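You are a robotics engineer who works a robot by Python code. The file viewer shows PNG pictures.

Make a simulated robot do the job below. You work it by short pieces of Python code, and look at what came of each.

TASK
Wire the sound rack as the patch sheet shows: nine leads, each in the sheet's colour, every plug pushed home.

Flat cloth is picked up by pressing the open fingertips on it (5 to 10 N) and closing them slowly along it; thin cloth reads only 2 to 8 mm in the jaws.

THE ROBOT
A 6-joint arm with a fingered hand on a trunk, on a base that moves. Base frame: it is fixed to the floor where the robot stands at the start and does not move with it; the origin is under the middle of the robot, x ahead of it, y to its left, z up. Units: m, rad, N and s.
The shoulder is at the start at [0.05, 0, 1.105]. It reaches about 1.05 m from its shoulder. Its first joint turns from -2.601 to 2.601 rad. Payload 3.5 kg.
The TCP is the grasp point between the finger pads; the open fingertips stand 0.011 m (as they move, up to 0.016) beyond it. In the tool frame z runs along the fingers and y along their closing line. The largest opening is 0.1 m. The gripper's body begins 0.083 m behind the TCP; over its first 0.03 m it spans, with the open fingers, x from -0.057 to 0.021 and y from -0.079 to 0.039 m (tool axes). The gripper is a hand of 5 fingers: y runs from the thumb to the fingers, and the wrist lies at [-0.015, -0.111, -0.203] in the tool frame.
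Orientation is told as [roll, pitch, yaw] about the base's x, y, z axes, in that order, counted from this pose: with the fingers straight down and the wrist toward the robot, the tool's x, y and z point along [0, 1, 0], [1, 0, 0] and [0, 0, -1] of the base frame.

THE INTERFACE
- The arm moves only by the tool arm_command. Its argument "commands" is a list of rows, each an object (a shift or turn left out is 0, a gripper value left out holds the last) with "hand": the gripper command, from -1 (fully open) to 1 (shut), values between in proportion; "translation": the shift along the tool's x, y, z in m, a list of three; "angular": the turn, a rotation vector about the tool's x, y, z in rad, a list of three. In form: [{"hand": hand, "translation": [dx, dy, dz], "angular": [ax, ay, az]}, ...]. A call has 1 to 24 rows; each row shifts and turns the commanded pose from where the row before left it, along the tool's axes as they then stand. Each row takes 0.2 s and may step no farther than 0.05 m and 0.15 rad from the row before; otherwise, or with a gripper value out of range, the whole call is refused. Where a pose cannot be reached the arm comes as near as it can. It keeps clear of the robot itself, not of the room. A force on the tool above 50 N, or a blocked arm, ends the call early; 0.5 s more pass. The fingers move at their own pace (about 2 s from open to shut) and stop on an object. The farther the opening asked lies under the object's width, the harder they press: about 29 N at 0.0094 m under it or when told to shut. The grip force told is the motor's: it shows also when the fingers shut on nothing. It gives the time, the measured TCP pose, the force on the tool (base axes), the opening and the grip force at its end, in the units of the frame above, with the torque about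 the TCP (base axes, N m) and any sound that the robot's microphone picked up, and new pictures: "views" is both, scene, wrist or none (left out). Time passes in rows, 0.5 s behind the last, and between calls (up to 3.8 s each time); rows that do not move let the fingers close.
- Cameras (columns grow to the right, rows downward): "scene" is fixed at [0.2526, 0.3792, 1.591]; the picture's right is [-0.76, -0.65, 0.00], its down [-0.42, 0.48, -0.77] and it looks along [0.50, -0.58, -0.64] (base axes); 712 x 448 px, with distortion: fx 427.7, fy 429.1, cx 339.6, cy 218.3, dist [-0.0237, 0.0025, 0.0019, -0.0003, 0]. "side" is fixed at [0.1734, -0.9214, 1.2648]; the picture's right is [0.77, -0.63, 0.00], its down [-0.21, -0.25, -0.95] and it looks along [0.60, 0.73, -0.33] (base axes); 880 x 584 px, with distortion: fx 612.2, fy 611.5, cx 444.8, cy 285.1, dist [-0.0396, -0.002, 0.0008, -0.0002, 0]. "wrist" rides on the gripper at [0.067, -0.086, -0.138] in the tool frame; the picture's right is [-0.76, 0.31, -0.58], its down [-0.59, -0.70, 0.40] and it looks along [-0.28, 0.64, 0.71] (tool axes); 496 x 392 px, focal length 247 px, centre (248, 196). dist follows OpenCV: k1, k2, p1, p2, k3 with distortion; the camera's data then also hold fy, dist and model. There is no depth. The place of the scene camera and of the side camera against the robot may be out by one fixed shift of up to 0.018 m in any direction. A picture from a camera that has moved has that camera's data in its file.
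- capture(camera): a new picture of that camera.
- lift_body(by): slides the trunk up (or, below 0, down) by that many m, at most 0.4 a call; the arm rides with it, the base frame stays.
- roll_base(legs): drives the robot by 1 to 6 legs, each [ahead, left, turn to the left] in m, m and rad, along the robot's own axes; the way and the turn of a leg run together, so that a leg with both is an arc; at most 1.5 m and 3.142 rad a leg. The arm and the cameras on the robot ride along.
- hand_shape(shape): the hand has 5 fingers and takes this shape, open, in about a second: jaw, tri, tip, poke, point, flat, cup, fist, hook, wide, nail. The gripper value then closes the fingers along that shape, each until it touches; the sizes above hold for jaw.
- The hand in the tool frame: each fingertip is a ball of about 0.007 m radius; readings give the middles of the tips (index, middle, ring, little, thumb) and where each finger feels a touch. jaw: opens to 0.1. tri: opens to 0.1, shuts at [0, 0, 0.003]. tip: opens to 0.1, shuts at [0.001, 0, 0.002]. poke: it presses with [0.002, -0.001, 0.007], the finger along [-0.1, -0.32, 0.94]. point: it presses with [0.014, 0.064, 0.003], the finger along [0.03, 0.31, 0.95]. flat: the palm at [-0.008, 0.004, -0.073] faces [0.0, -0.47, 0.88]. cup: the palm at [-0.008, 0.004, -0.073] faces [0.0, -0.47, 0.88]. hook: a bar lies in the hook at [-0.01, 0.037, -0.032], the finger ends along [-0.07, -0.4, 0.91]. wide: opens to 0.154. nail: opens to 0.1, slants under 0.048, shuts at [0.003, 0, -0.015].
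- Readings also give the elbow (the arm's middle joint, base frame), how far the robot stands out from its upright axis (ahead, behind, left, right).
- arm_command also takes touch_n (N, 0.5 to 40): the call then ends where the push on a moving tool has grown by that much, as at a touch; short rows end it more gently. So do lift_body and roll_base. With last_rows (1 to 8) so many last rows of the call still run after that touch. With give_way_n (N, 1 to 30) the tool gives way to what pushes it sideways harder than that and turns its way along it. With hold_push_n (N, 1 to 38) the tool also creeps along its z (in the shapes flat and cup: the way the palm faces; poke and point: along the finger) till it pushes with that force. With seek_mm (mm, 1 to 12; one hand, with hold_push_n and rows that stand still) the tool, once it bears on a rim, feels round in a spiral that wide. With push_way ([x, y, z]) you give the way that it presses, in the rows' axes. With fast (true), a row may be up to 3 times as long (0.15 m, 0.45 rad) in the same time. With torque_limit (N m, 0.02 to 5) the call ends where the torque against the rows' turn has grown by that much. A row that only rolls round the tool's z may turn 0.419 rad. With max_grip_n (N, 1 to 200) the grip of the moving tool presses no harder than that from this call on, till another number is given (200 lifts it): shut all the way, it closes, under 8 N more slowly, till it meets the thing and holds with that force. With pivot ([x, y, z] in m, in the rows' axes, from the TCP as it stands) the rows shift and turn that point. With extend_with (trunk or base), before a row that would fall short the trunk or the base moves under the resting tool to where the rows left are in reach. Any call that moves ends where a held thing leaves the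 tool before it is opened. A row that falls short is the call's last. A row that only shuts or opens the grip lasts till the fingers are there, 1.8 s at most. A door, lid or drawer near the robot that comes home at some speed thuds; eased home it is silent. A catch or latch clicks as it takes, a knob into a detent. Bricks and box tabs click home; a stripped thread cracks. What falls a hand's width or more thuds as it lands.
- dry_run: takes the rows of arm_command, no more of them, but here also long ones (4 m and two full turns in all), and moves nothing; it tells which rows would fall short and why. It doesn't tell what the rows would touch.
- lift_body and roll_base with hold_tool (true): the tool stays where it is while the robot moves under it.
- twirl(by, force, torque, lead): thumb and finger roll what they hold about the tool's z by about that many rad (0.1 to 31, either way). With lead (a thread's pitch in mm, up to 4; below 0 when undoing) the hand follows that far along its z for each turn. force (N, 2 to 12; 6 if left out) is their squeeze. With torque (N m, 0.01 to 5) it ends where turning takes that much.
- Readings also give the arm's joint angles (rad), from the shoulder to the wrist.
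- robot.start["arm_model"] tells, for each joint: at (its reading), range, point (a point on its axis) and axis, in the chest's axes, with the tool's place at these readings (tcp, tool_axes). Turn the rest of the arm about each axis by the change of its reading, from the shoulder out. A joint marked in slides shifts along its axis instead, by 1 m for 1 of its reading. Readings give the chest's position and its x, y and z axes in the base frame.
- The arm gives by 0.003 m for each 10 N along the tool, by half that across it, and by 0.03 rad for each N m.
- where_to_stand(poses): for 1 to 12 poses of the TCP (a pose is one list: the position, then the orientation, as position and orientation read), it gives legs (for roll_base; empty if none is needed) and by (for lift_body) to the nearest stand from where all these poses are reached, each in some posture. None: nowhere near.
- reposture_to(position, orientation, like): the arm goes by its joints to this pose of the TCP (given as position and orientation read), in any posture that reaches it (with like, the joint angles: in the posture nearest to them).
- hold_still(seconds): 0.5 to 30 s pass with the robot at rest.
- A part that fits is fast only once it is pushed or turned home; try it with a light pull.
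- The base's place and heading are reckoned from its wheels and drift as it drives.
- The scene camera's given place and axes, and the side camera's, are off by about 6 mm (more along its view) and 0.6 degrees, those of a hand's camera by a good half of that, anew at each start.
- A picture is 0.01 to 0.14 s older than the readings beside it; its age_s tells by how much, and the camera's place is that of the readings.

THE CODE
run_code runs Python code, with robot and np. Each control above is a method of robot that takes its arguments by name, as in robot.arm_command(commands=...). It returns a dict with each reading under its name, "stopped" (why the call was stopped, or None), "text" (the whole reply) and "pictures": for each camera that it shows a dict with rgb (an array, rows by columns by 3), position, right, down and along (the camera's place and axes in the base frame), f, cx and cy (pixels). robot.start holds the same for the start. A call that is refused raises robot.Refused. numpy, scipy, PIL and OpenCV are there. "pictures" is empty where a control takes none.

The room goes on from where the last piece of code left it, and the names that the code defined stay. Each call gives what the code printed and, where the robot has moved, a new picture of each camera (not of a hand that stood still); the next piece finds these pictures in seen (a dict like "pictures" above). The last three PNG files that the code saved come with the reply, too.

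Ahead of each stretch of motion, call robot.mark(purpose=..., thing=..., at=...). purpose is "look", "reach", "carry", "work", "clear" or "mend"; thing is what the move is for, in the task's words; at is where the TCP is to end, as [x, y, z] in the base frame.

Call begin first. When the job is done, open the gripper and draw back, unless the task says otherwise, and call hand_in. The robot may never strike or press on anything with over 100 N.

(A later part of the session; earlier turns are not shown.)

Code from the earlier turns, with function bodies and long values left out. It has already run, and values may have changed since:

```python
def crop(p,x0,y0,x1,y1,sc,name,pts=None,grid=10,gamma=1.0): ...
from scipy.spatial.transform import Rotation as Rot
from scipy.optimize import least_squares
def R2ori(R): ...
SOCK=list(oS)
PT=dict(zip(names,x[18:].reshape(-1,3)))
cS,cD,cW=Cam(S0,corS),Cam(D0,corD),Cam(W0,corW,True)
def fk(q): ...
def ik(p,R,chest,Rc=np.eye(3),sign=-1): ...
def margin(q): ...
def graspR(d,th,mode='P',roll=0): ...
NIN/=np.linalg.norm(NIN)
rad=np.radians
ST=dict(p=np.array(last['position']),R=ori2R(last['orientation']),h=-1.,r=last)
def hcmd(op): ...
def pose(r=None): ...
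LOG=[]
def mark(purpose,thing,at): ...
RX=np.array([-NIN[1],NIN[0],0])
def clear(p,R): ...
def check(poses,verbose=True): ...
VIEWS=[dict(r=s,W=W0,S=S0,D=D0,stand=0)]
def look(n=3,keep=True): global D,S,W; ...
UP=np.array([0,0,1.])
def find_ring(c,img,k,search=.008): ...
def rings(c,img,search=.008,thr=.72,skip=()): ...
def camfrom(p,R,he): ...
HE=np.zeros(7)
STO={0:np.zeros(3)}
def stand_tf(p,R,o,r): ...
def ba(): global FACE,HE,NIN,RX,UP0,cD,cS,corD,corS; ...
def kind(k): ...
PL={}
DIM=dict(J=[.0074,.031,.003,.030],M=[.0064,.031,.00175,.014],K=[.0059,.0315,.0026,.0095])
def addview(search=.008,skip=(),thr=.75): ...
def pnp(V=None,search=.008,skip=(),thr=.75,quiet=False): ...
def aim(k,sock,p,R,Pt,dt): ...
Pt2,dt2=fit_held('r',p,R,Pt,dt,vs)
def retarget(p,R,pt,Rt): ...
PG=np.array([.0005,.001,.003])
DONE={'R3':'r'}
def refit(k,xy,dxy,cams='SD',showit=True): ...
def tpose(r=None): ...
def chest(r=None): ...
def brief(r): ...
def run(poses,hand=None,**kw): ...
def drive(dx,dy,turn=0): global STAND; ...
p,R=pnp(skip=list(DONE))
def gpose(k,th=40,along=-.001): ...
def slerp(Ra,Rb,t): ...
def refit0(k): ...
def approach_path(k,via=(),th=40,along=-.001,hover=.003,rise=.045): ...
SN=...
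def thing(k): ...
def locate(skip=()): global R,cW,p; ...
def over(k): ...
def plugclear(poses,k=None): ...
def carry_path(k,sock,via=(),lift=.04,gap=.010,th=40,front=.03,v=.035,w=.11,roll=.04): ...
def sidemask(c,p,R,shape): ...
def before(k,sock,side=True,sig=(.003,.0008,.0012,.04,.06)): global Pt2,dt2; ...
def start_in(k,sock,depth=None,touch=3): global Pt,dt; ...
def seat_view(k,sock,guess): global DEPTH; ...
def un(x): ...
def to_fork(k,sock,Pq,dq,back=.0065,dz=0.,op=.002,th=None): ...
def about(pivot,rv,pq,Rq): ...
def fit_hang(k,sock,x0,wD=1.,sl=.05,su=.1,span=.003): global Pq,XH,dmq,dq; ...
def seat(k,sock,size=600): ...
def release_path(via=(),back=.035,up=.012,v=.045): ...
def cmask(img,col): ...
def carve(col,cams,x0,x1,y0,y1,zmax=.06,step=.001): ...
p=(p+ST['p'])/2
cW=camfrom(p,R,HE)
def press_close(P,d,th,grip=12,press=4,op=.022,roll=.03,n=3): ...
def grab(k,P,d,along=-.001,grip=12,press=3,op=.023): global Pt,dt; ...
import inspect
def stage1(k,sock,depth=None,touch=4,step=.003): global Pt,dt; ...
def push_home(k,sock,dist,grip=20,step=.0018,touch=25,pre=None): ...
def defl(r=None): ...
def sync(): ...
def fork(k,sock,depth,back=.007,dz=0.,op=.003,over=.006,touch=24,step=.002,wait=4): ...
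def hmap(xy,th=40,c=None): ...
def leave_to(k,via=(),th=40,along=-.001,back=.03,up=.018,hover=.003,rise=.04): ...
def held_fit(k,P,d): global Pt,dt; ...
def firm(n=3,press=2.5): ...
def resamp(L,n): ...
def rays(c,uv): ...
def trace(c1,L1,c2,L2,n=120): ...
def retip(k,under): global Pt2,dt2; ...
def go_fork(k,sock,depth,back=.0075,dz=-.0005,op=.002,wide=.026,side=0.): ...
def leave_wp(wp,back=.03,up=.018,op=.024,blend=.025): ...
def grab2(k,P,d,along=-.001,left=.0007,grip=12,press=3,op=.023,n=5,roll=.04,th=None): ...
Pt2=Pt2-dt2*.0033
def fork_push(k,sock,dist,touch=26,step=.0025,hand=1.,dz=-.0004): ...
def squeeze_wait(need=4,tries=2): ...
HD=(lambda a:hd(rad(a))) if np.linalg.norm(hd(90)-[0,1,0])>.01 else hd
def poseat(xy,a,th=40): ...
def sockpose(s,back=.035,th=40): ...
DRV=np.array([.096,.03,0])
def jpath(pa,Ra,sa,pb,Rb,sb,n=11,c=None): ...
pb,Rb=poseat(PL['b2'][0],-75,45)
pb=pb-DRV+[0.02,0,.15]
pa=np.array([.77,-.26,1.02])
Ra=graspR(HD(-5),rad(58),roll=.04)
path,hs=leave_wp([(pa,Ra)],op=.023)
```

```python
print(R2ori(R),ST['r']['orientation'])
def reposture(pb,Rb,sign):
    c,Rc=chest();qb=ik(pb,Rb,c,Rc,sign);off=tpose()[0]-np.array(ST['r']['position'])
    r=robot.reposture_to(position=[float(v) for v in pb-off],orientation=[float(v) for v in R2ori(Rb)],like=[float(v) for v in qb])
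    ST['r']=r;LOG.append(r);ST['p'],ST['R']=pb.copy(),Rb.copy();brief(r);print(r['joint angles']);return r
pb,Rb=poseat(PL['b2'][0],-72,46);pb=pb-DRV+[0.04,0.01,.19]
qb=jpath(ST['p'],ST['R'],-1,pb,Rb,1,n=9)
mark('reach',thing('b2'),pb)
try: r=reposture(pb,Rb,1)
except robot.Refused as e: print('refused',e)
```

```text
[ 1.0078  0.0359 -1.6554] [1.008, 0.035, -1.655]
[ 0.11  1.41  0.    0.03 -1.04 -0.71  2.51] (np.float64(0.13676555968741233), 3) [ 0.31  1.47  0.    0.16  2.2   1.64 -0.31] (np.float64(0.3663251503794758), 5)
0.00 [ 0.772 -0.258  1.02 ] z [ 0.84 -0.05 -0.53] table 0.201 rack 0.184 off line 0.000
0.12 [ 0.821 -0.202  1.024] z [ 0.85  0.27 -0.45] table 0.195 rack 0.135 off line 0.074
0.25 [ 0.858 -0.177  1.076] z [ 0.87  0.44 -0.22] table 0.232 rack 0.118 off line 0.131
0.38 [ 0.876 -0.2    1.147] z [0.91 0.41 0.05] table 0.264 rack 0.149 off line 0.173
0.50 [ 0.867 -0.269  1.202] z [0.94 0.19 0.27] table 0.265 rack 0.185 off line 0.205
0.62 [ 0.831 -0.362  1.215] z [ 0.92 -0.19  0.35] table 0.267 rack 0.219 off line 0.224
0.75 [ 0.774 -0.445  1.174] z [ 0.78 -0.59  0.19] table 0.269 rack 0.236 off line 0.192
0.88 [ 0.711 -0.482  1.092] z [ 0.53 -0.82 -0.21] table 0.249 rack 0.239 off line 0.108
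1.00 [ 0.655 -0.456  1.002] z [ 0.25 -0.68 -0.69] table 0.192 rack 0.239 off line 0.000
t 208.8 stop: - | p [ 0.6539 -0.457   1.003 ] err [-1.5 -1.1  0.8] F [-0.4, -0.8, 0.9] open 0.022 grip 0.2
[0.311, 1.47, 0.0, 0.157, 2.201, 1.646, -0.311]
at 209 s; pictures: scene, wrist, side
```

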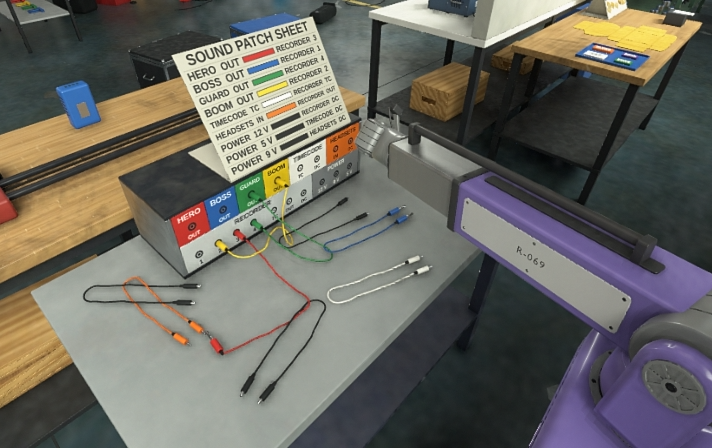

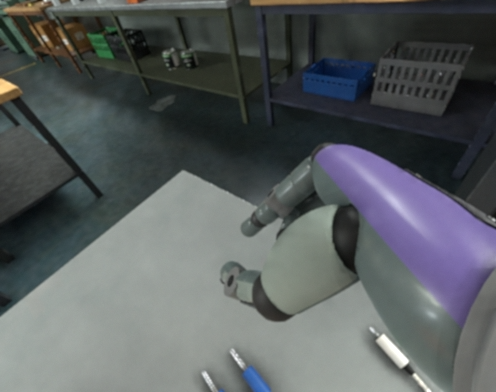

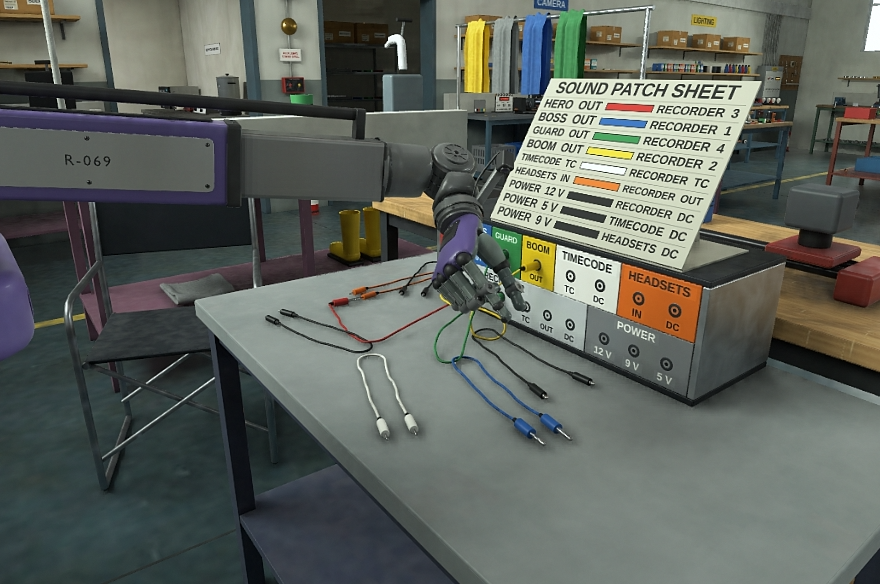

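```python
look()
it=[]
for k in('b2','b1','C1','C2','w1','w2'): it+=refit(k,PL[k][0][:2],PL[k][1][:2],'SD')
mark('reach',thing('b2'),ST['p']+DRV)
r=drive(DRV[0],DRV[1])
path,pg,Rg=approach_path('b2',hover=.004,rise=.05)
print(check(path))
r=run(path,hcmd(.024))
robot.capture(camera='wrist')
P,d=over('b2')
```

```text
b2 [ 0.7119 -0.4386  0.8077] [-0.1507 -0.9886  0.    ]
b1 [ 0.7492 -0.4532  0.8077] [-0.1643 -0.9864  0.    ]
C1 [ 0.8913 -0.3934  0.8062] [-0.0098 -1.      0.    ]
C2 [ 0.806  -0.3771  0.8062] [-0.2451 -0.9695  0.    ]
w1 [ 0.5984 -0.3305  0.8067] [-0.3768 -0.9263  0.    ]
w2 [ 0.5617 -0.3147  0.8067] [-0.3877 -0.9218  0.    ]
t 210.2 stop: - | p [ 0.7521 -0.4253  1.0011] err [0. 0. 0.] F [-0.4, -0.3, -1.0] open 0.022 grip 0.0
[0.1496, -0.0519, 0.003]
8 rows; margin 0.192 (joint 5, row 4) max step [0.02 0.04 0.   0.02 0.06 0.05 0.08] end [0.39 1.24 0.   0.25 2.44 1.78 0.06] | table 0.016 (7, 10) rack 0.071 (6, 17)
(np.float64(0.19150163088656846), np.float64(0.016389977506845677), np.float64(0.07124957625830447))
t 212.4 stop: - | p [ 0.7124 -0.4347  0.8161] err [ 0.1  0.7 -0.2] F [1.5, 0.4, 0.7] open 0.022 grip 0.2
no rings
true-cmd mm [ 0.1  0.7 -0.2] mrad [ 2. -3.  3.]
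planned plug from pinch along/left/up mm [ 1.7  0.  -5.7] turn 0.0
seen plug from pinch along/left/up mm [-0.9  0.5 -5.7] turn -0.074
at 212 s; pictures: scene, wrist, side, a.png
```

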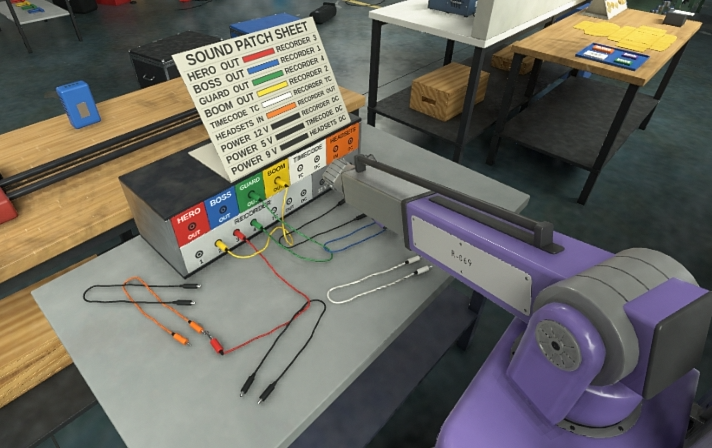

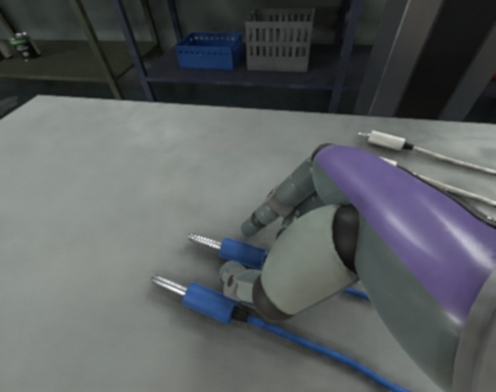

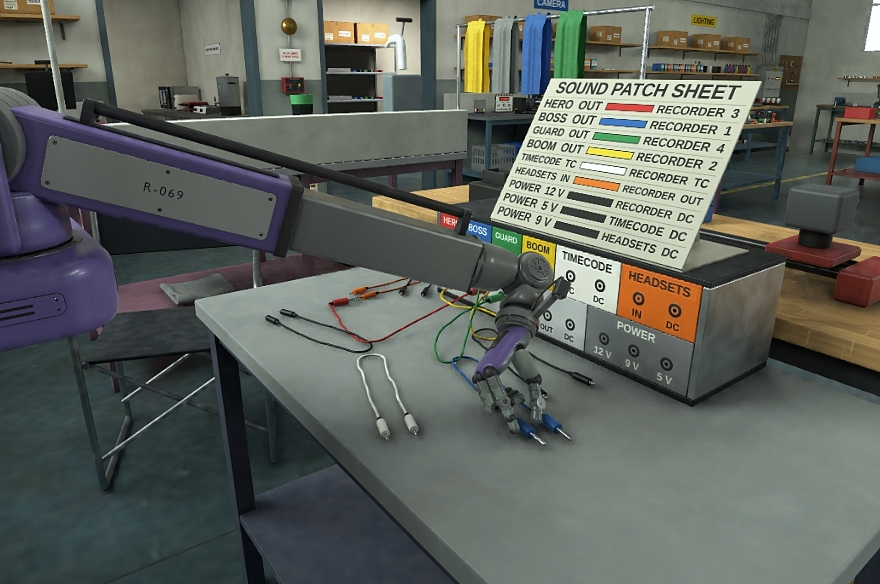

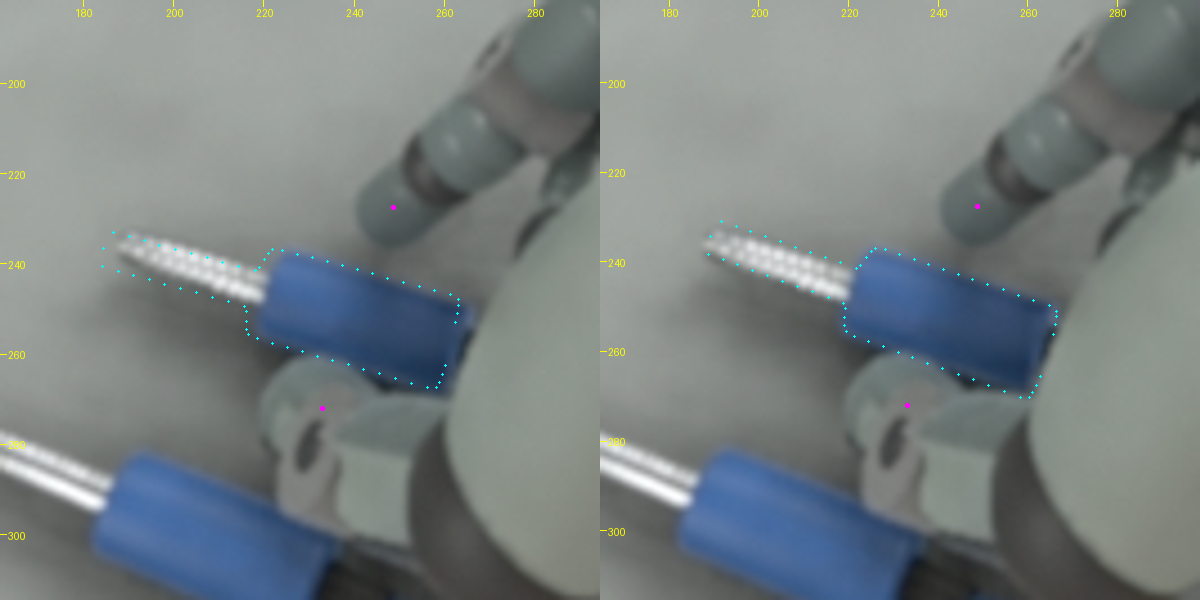

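```python
grab2('b2',P,d,along=-.002,left=0.)
path=carry_path('b2','BOSS',via=[((.73,-.36,.895),.2),((.785,-.19,.955),.62)],lift=.03,gap=.010,th=40,front=.04,v=.04,w=.13)
```

```text
t 216.2 stop: - | p [ 0.7128 -0.4314  0.811 ] err [-0.8  0.6 -5. ] F [0.9, -1.1, 4.0] open 0.0198 grip 11.6
    mean force: [0.18, -0.19, 1.3]
    touch: [[0.0011, 0.0123, 0.0038], -, -, -, [-0.0002, -0.0033, 0.0031]]
tips [0.0008, 0.0165, 0.0028] [0.0012, -0.0073, 0.0011]
no rings
true-cmd mm [-0.8  0.6 -5. ] mrad [0. 8. 1.]
in hand [0.0022 0.004  0.006 ] [ 0.7699 -0.0033  0.6382] under the tips by 2.3 mm
20 rows; margin 0.156 (joint 5, row 1) max step [0.06 0.02 0.   0.03 0.03 0.08 0.07] end [-0.21  1.39  0.    0.12  2.26  1.1  -0.76] | table 0.019 (0, 10) rack 0.051 (19, 1)
gap to seated plugs 0.039, pin to rack 0.010
at 216 s; pictures: scene, wrist, side, a.png
```

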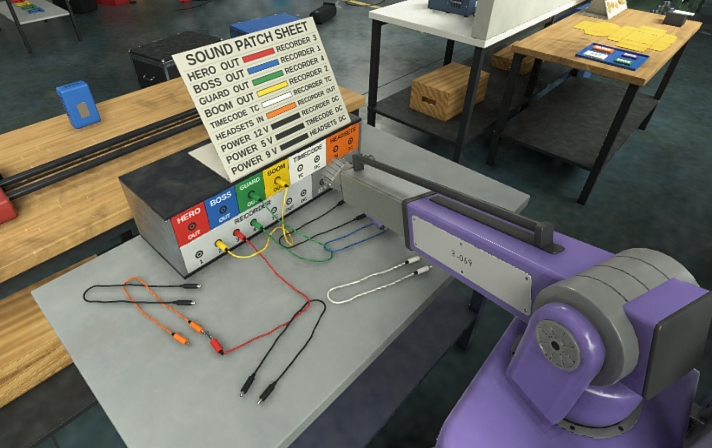

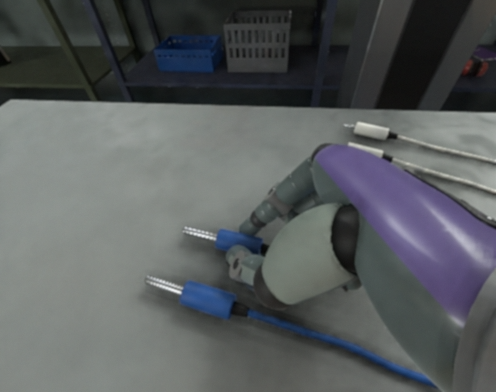

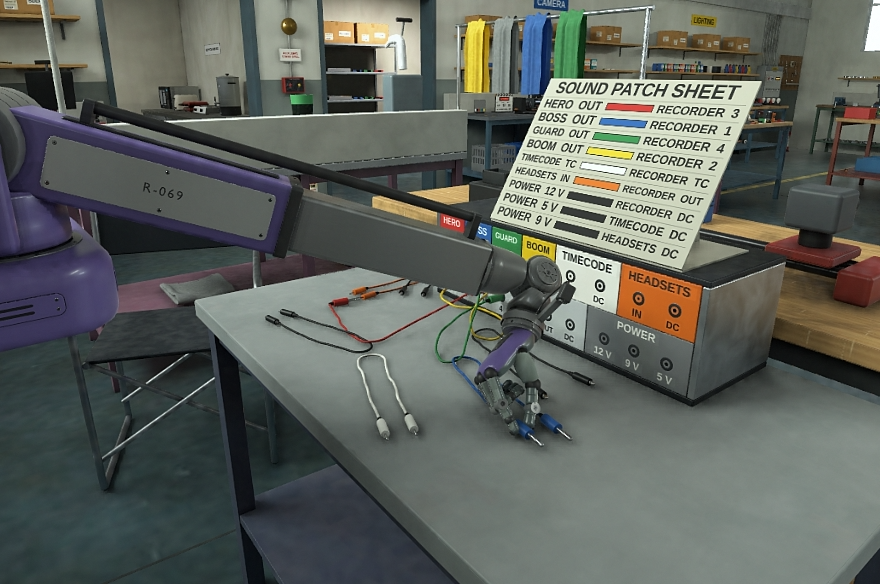

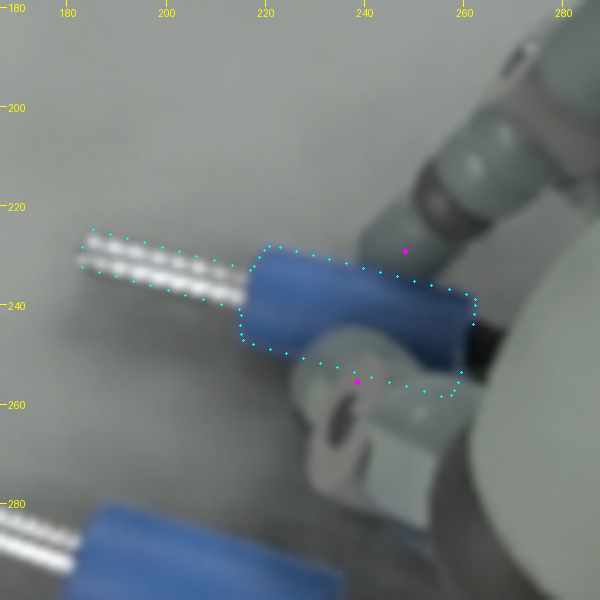

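```python
path=carry_path('b2','BOSS',via=[((.725,-.37,.90),.2),((.78,-.19,.96),.62)],lift=.035,gap=.013,th=40,front=.04,v=.04,w=.13)
mark('carry',thing('b2')+' to '+SN['BOSS'],path[-1][0])
r=run(path)
print(r['fingertips'][0],r['fingertips'][4])
robot.capture(camera='wrist')
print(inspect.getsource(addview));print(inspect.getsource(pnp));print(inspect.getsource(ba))
before('b2','BOSS')
```

```text
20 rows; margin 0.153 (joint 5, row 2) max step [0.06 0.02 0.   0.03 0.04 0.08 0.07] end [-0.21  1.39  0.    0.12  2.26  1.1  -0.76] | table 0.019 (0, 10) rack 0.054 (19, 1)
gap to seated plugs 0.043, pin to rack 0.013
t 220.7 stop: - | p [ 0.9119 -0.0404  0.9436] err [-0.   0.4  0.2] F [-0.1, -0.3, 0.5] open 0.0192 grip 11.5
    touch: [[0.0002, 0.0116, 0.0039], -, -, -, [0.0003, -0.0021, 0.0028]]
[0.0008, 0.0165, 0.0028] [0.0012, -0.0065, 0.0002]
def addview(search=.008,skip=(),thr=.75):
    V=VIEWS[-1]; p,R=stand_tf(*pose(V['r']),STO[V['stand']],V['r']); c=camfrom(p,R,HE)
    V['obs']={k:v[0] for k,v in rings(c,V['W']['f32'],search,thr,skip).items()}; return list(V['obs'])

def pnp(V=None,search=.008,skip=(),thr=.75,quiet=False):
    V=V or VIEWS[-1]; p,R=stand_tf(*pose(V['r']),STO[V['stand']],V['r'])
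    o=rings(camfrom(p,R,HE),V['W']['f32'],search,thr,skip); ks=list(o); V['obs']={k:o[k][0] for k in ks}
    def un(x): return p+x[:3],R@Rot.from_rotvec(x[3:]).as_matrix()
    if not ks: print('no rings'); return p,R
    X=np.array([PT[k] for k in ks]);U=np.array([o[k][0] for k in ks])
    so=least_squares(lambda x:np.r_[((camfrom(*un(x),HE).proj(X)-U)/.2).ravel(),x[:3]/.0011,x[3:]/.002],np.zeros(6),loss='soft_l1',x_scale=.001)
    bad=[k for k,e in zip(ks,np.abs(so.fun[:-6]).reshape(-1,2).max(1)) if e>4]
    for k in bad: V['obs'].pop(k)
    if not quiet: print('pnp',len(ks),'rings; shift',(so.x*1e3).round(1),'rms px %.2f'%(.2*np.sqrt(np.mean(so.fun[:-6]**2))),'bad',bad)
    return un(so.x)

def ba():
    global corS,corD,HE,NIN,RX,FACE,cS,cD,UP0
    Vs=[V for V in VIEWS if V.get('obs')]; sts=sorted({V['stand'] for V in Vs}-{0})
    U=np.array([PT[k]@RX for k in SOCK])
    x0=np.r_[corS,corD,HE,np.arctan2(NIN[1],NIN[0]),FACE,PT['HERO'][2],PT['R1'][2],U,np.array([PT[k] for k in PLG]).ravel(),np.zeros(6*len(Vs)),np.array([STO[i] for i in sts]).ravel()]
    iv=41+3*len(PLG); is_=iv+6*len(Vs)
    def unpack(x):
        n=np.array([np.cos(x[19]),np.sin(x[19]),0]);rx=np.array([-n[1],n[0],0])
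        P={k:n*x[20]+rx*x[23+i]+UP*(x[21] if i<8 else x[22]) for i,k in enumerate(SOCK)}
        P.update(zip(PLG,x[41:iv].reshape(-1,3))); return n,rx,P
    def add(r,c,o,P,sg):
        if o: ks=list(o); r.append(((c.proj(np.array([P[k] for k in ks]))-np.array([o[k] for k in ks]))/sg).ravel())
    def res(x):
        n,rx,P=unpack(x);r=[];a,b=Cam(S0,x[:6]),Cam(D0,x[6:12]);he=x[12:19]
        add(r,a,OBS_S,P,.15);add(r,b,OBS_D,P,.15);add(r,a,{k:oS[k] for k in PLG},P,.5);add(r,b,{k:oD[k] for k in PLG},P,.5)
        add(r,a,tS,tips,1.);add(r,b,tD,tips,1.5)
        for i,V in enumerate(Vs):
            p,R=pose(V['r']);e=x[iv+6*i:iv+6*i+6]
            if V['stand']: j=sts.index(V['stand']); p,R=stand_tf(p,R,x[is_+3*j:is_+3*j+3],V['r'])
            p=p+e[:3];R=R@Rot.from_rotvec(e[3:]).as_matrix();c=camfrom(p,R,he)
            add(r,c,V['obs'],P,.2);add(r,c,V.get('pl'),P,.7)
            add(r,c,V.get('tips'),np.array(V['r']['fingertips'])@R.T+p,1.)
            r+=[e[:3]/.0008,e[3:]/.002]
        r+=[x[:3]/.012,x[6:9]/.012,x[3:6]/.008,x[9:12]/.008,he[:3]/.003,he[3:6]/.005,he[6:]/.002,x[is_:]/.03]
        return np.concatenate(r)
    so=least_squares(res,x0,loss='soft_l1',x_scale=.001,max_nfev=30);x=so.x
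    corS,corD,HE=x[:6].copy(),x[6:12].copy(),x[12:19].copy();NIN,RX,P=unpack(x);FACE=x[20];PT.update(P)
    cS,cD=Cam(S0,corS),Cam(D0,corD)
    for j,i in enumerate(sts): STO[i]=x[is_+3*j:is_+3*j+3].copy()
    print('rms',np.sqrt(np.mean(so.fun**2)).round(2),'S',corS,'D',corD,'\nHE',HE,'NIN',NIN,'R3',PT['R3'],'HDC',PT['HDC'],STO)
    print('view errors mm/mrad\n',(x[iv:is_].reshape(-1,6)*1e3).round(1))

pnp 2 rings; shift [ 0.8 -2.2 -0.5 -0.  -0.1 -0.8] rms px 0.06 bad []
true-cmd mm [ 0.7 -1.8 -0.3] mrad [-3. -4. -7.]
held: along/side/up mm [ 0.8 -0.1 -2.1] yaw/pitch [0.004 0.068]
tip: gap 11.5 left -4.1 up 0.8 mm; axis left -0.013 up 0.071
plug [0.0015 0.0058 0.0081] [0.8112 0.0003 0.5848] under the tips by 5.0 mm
at 221 s; pictures: scene, wrist, side, a.png
```

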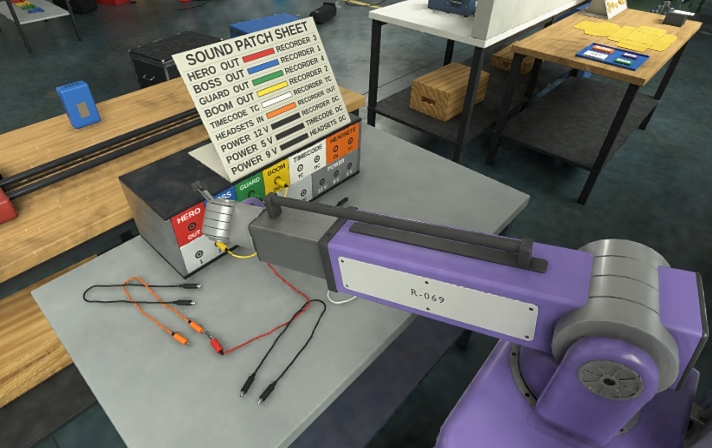

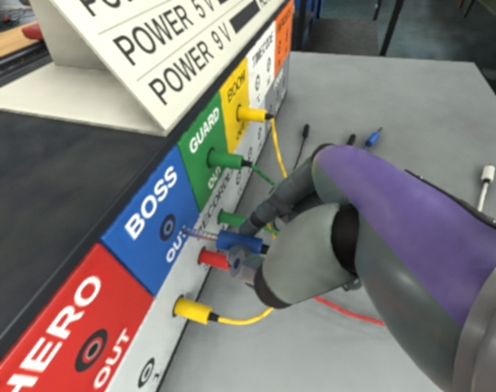

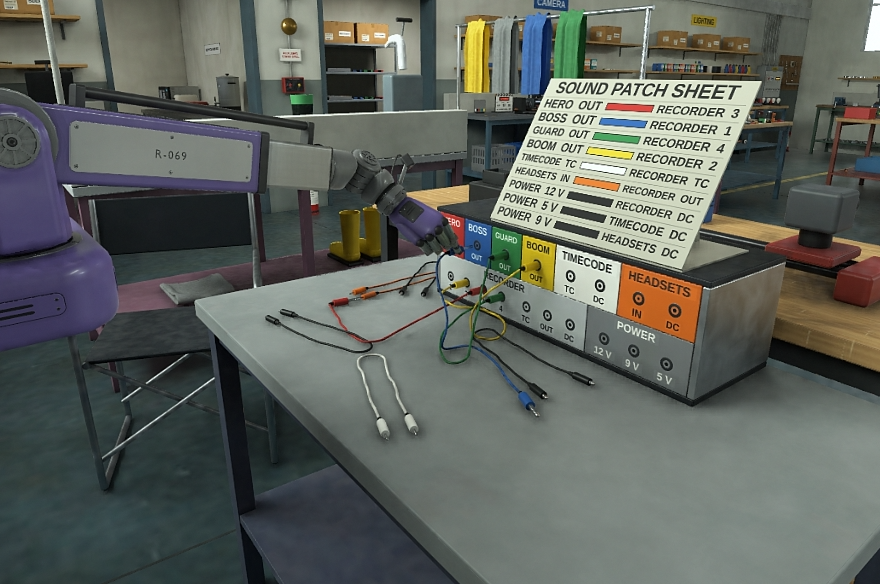

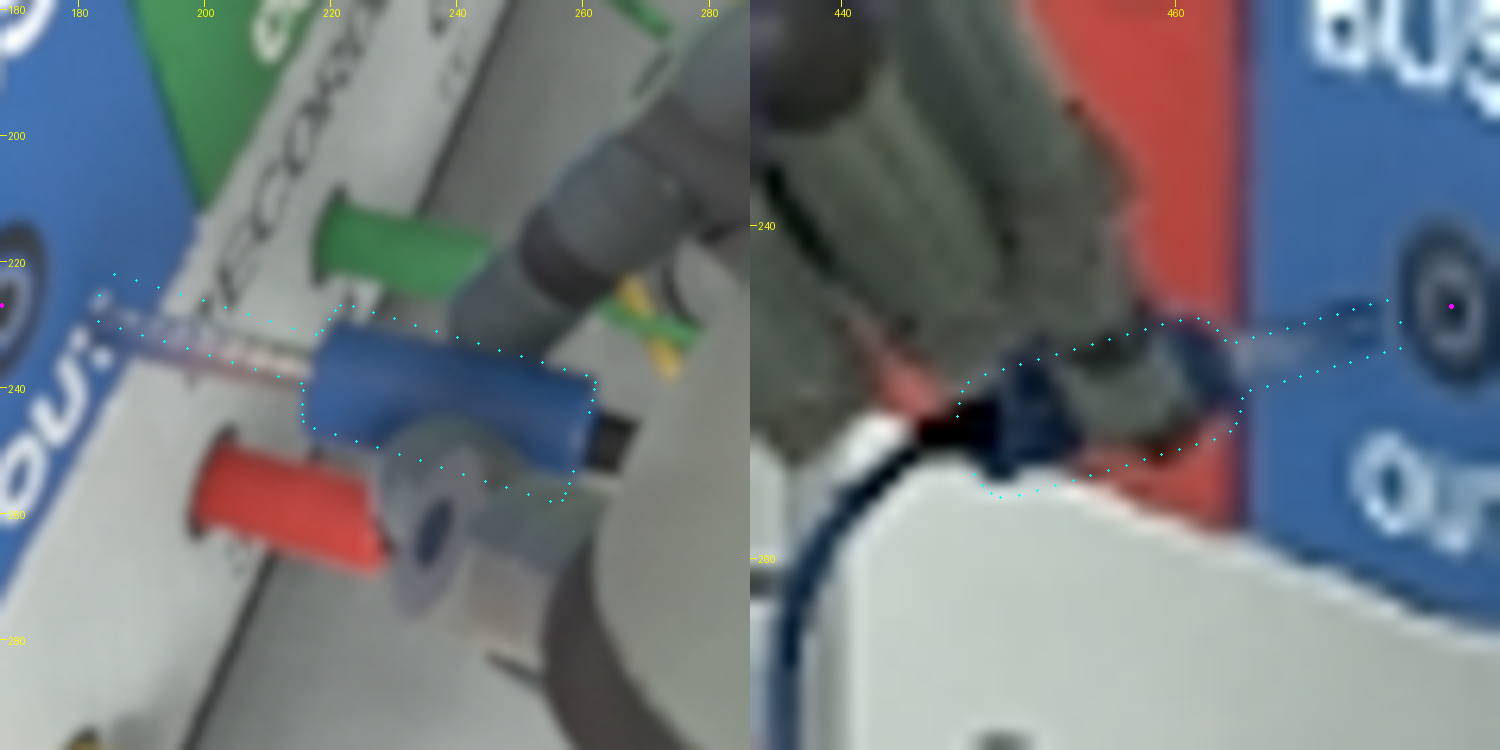

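```python
o=rings(camfrom(p,R,HE),W['f32'],.008,.4,list(DONE));print({k:(np.round(v[0],1),round(float(v[1]),2)) for k,v in o.items()})
def tri(c1,u1,c2,u2):
    a=rays(c1,[u1])[0];b=rays(c2,[u2])[0];e=c2.t-c1.t;ab=a@b
    s=(a@e-ab*(b@e))/(1-ab**2);t=(ab*(a@e)-b@e)/(1-ab**2);A=c1.t+s*a;B=c2.t+t*b
    return A,np.linalg.norm(A-B)
T,e1=tri(cW,(182.5,231),cD,(472.3,246));B,e2=tri(cW,(260,248),cD,(449.8,252.1))
print(e1,e2,np.linalg.norm(T-B));a=(T-B)/np.linalg.norm(T-B);print(R.T@(T-a*.0455-p),R.T@a)
aim('b2','BOSS',p,R,R.T@(T-a*.0455-p),R.T@a)
```

```text
{'BOSS': (array([167.9, 227. ]), 0.92), 'TTC': (array([257.2,  82.5]), 0.72), 'TDC': (array([268.4,  64.3]), 0.62), 'HIN': (array([279.1,  46.8]), 0.59), 'HDC': (array([286.6,  34.7]), 0.44), 'RTC': (array([238.3, 177.4]), 0.48), 'RDC': (array([259.2, 133. ]), 0.6), 'P9': (array([277.3,  94.9]), 0.47), 'P5': (array([283.5,  81.5]), 0.44)}
0.0009754831984320543 0.0017450448600156397 0.06068057243880224
[0.0008 0.0049 0.0074] [ 0.7846 -0.0643  0.6166]
tip: gap 12.4 left -0.2 up -0.8 mm; axis left 0.053 up 0.032
at 221 s; pictures: none, as the robot has not moved
```

```python
crop(W,40,0,340,392,3,'a.png',pts=[cW.proj(PT[k]) for k in SOCK],grid=20)
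print(cW.proj(PT['HERO']),cW.proj(PT['R1']),find_ring(cW,W['f32'],'HERO',.008),find_ring(cW,W['f32'],'R1',.008))
```

```text
[ 92.3417 349.2355] [146.488  371.7737] None None
at 221 s; pictures: a.png
```

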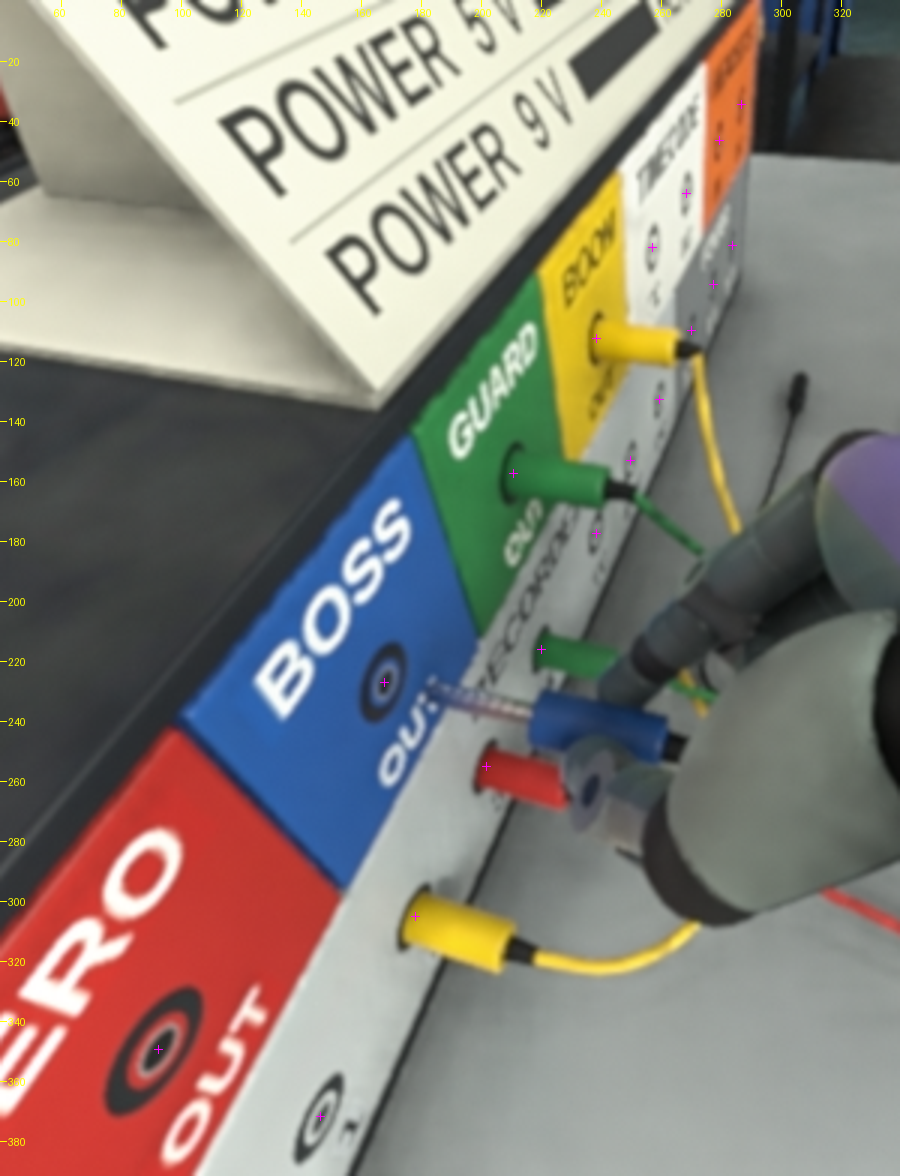

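```python
def pnp(V=None,search=.008,skip=(),thr=.75,quiet=False):
    V=V or VIEWS[-1]; p,R=stand_tf(*pose(V['r']),STO[V['stand']],V['r'])
    def un(x): return p+x[:3],R@Rot.from_rotvec(x[3:]).as_matrix()
    def solve(o):
        ks=list(o);X=np.array([PT[k] for k in ks]);U=np.array([o[k][0] for k in ks]);sg=np.array([.2 if o[k][1]>.75 else .35 for k in ks])[:,None]
        return least_squares(lambda x:np.r_[((camfrom(*un(x),HE).proj(X)-U)/sg).ravel(),x[:3]/.0013,x[3:]/.002],np.zeros(6),loss='soft_l1',x_scale=.001)
    o=rings(camfrom(p,R,HE),V['W']['f32'],search,thr,skip)
    c=camfrom(*un(solve(o).x),HE) if o else camfrom(p,R,HE)
    o2=rings(c,V['W']['f32'],.003 if o else .004,.57,list(skip)+list(o));o.update(o2)
    ks=list(o); V['obs']={k:o[k][0] for k in ks if o[k][1]>.7}
    if not ks: print('no rings'); return p,R
    so=solve(o);bad=[k for k,e in zip(ks,np.abs(so.fun[:-6]).reshape(-1,2).max(1)) if e>4]
    for k in bad: V['obs'].pop(k,None)
    if not quiet: print('pnp',len(ks),'rings; shift',(so.x*1e3).round(1),'rms px %.2f'%(.2*np.sqrt(np.mean(so.fun[:-6]**2))),'bad',bad)
    return un(so.x)
locate()
STO[2]=STO[2]+np.array([.0006,-.002,0]); locate()
def manual(k,sock,wt,wb,dt_,db):
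    global Pt2,dt2
    T,e1=tri(cW,wt,cD,dt_);B,e2=tri(cW,wb,cD,db);dm=DIM[kind(k)];L=dm[1]/2+dm[3]
    a=(T-B)/np.linalg.norm(T-B);Pt2,dt2=R.T@(T-a*L-p),R.T@a;print('miss mm',round(e1*1e3,1),round(e2*1e3,1),'len',np.linalg.norm(T-B).round(4),Pt2,dt2)
    aim(k,sock,p,R,Pt2,dt2)
manual('b2','BOSS',(182.5,231),(260,248),(472.3,246),(449.8,252.1))
retip('b2',.0033);aim('b2','BOSS',p,R,Pt2,dt2)
g=stage1('b2','BOSS',depth=.0135)
fit_hang('b2','BOSS',[g,0,0],su=.04,span=.001)
```

```text
pnp 6 rings; shift [ 0.8 -2.2 -0.4 -1.  -0.1 -1.6] rms px 0.04 bad []
true-cmd mm [ 0.7 -1.8 -0.2] mrad [-4. -4. -7.]
pnp 6 rings; shift [ 0.2 -0.2 -0.4 -1.  -0.1 -1.6] rms px 0.04 bad []
true-cmd mm [ 0.8 -1.8 -0.2] mrad [-4. -4. -7.]
miss mm 0.9 1.7 len 0.0607 [0.0008 0.0049 0.0075] [ 0.7848 -0.0645  0.6164]
tip: gap 12.4 left -0.3 up -0.8 mm; axis left 0.053 up 0.032
plug [0.0017 0.0041 0.0063] [ 0.7648 -0.0452  0.6427]
tip: gap 12.4 left -0.3 up -0.8 mm; axis left 0.035 up -0.001
t 223.0 stop: stopped in row 8: the force on the tool changed by as much as was asked; th | p [ 0.9348 -0.0417  0.944 ] err [-3.2 -1.8 -0.1] F [-1.3, 0.4, -0.1] open 0.0187 grip 12.3
    touch: [[-0.0001, 0.0113, 0.0042], -, -, -, [0.0002, -0.0025, 0.0031]]
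tips [0.0008, 0.0165, 0.0028] [0.0008, -0.0079, 0.0019]
no rings
true-cmd mm [-0.1 -2.  -0.1] mrad [-3. -3. -2.]
tip: gap -9.5 left 0.1 up 0.1 mm; axis left 0.005 up -0.000
depth 9.8 of 30.0 mm, axis left 0.019 up 0.048
tip from the body middle along/left/up [ -3.8 -11.9   3.6]
tip from the body middle along/left/up [-2.8 12.5  5.1]
at 223 s; pictures: scene, wrist, side, a.png
```

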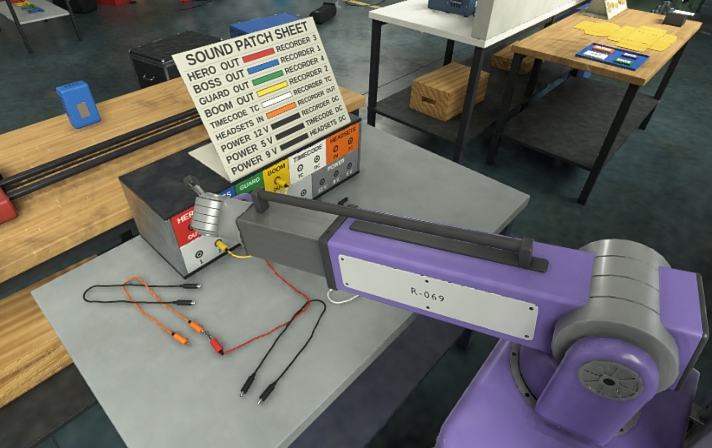

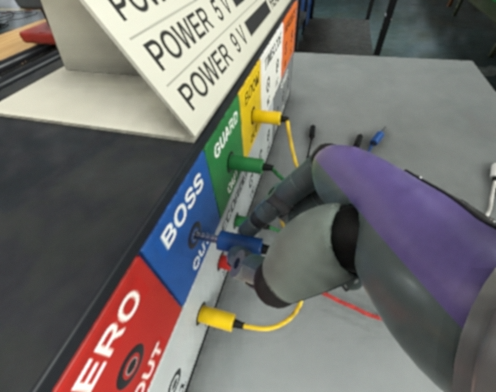

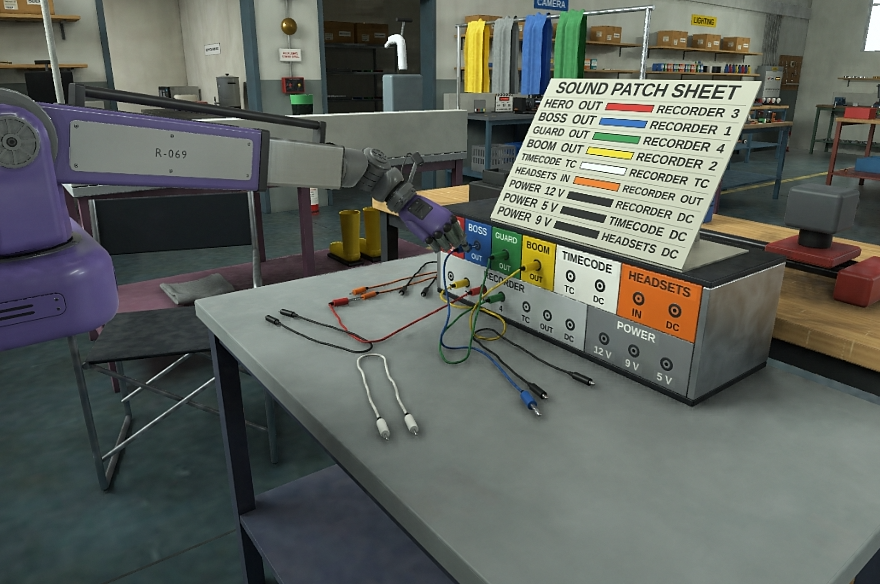

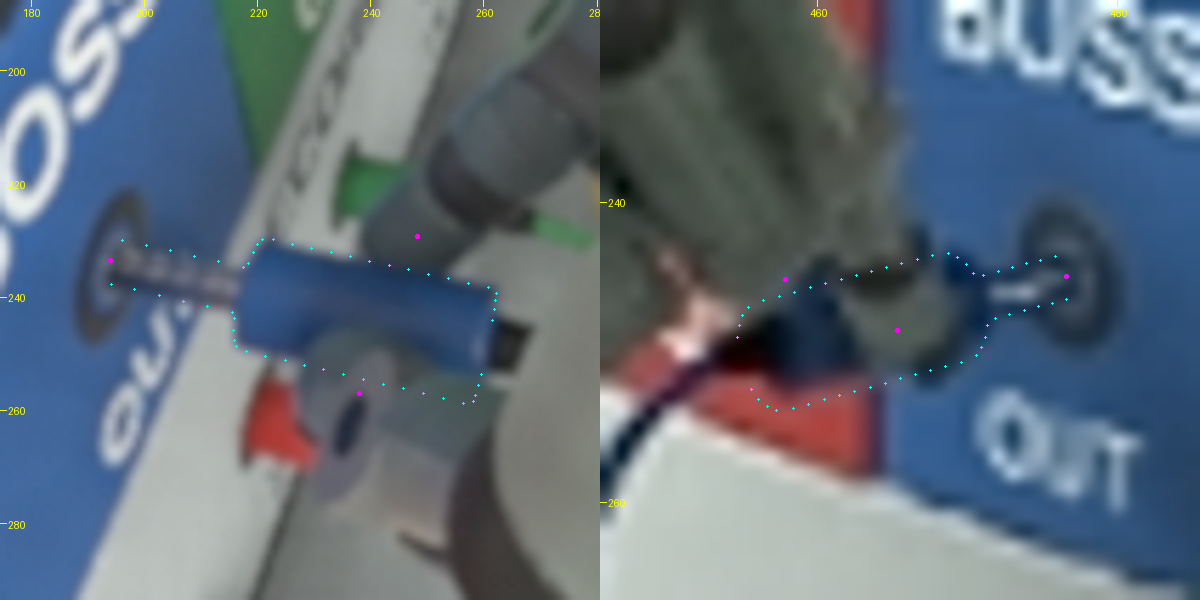

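```python
def go_fork(k,sock,depth,back=.0075,dz=-.001,wide=.025,side=0.,n=3):
    dm=DIM[kind(k)];gap=dm[3]-depth
    pn=PT[sock]-NIN*(gap+dm[1]+back)+UP*dz+RX*side-R@PG
    p1,R1=retarget(p,R,pn,R);p0=ST['p'].copy();e=p1-p0;lat=RX*(e@RX)
    path=[(p0+lat*.3,R1),(p0+lat,R1),(p0+lat+(e-lat)*.3,R1),(p0+lat+(e-lat)*.75,R1),(p1,R1)]+[(p1,R1)]*n
    mark('work',thing(k)+' into '+SN[sock],p1)
    r=run(path,hand=[hcmd(wide)]*5+[1.]*n);ST['h']=1.
    print('tips',r['fingertips'][0],r['fingertips'][4])
    robot.capture(camera='wrist');locate(skip=[sock]);seat(k,sock)
sync();go_fork('b2','BOSS',.010)
```

```text
t 226.7 stop: - | p [ 0.915  -0.0441  0.9409] err [-0.1 -0.3 -0.2] F [-0.9, -0.8, 0.9] open 0.0011 grip 5.3
    mean force: [-1.22, -0.27, 0.05]
    touch: [[0.0013, 0.0042, 0.0041], -, -, -, [0.0001, -0.0031, 0.004]]
tips [0.0021, 0.0093, 0.0022] [-0.0001, -0.0081, 0.0031]
pnp 2 rings; shift [ 0.2 -0.1  0.4 -0.1  0.1 -0.2] rms px 0.01 bad []
true-cmd mm [ 0.1 -0.4  0.2] mrad [-1. -1.  1.]
fingertip back/left/up from the socket [58.  -8.8  0.5]
fingertip back/left/up from the socket [58.4  8.7 -0.9]
at 227 s; pictures: scene, wrist, side, a.png
```

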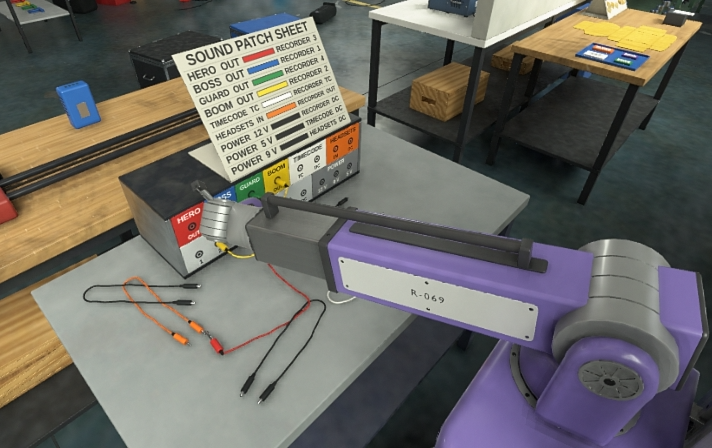

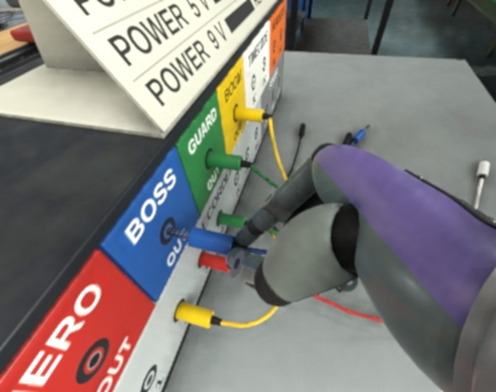

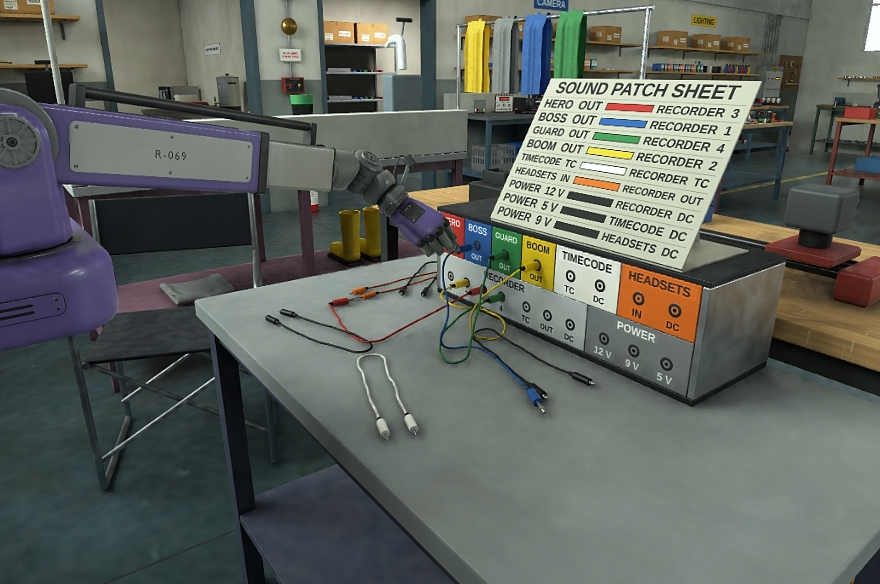

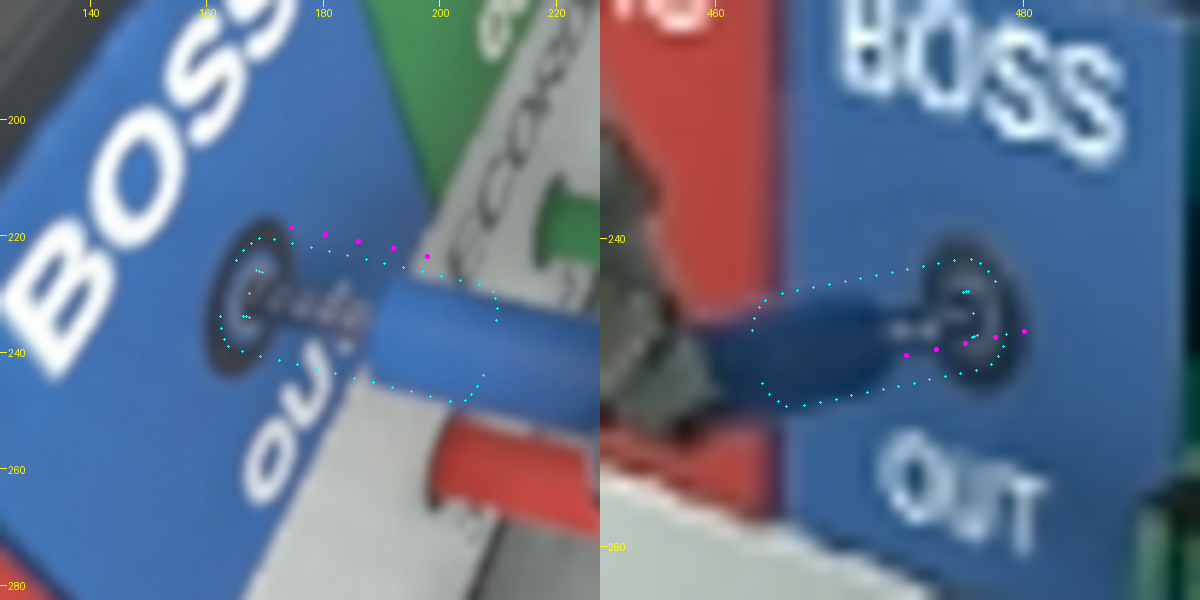

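```python
def push(k,sock,over=.006,**kw):
    t=np.array(ST['r']['fingertips'])@R.T+p;back=-((t[0]+t[4])/2-PT[sock])@NIN
    return fork_push(k,sock,back-(DIM[kind(k)][1]+.005)+over,**kw)
r=push('b2','BOSS',dz=-.0006)
```

```text
correction mm [ 0.   0.  -0.4]
t 229.5 stop: - | p [ 0.9349 -0.045   0.9451] err [-8.3  0.   4.4] F [-19.4, 1.8, 5.6] open 0.002 grip 12.0
    touch: [[0.0031, 0.0037, 0.0029], -, -, -, [-0.0041, -0.0027, 0.004]]
tips [0.0021, 0.0053, 0.0015] [-0.0048, -0.0087, 0.0027]
pnp 1 rings; shift [-0.6  0.1 -0.4 -0.  -0.   0.4] rms px 0.03 bad []
true-cmd mm [-8.9  0.1  4. ] mrad [-1.  2. -5.]
fingertip back/left/up from the socket [39.2 -4.7  4.6]
fingertip back/left/up from the socket [43.1  9.7 -0.2]
at 230 s; pictures: scene, wrist, side, a.png
```

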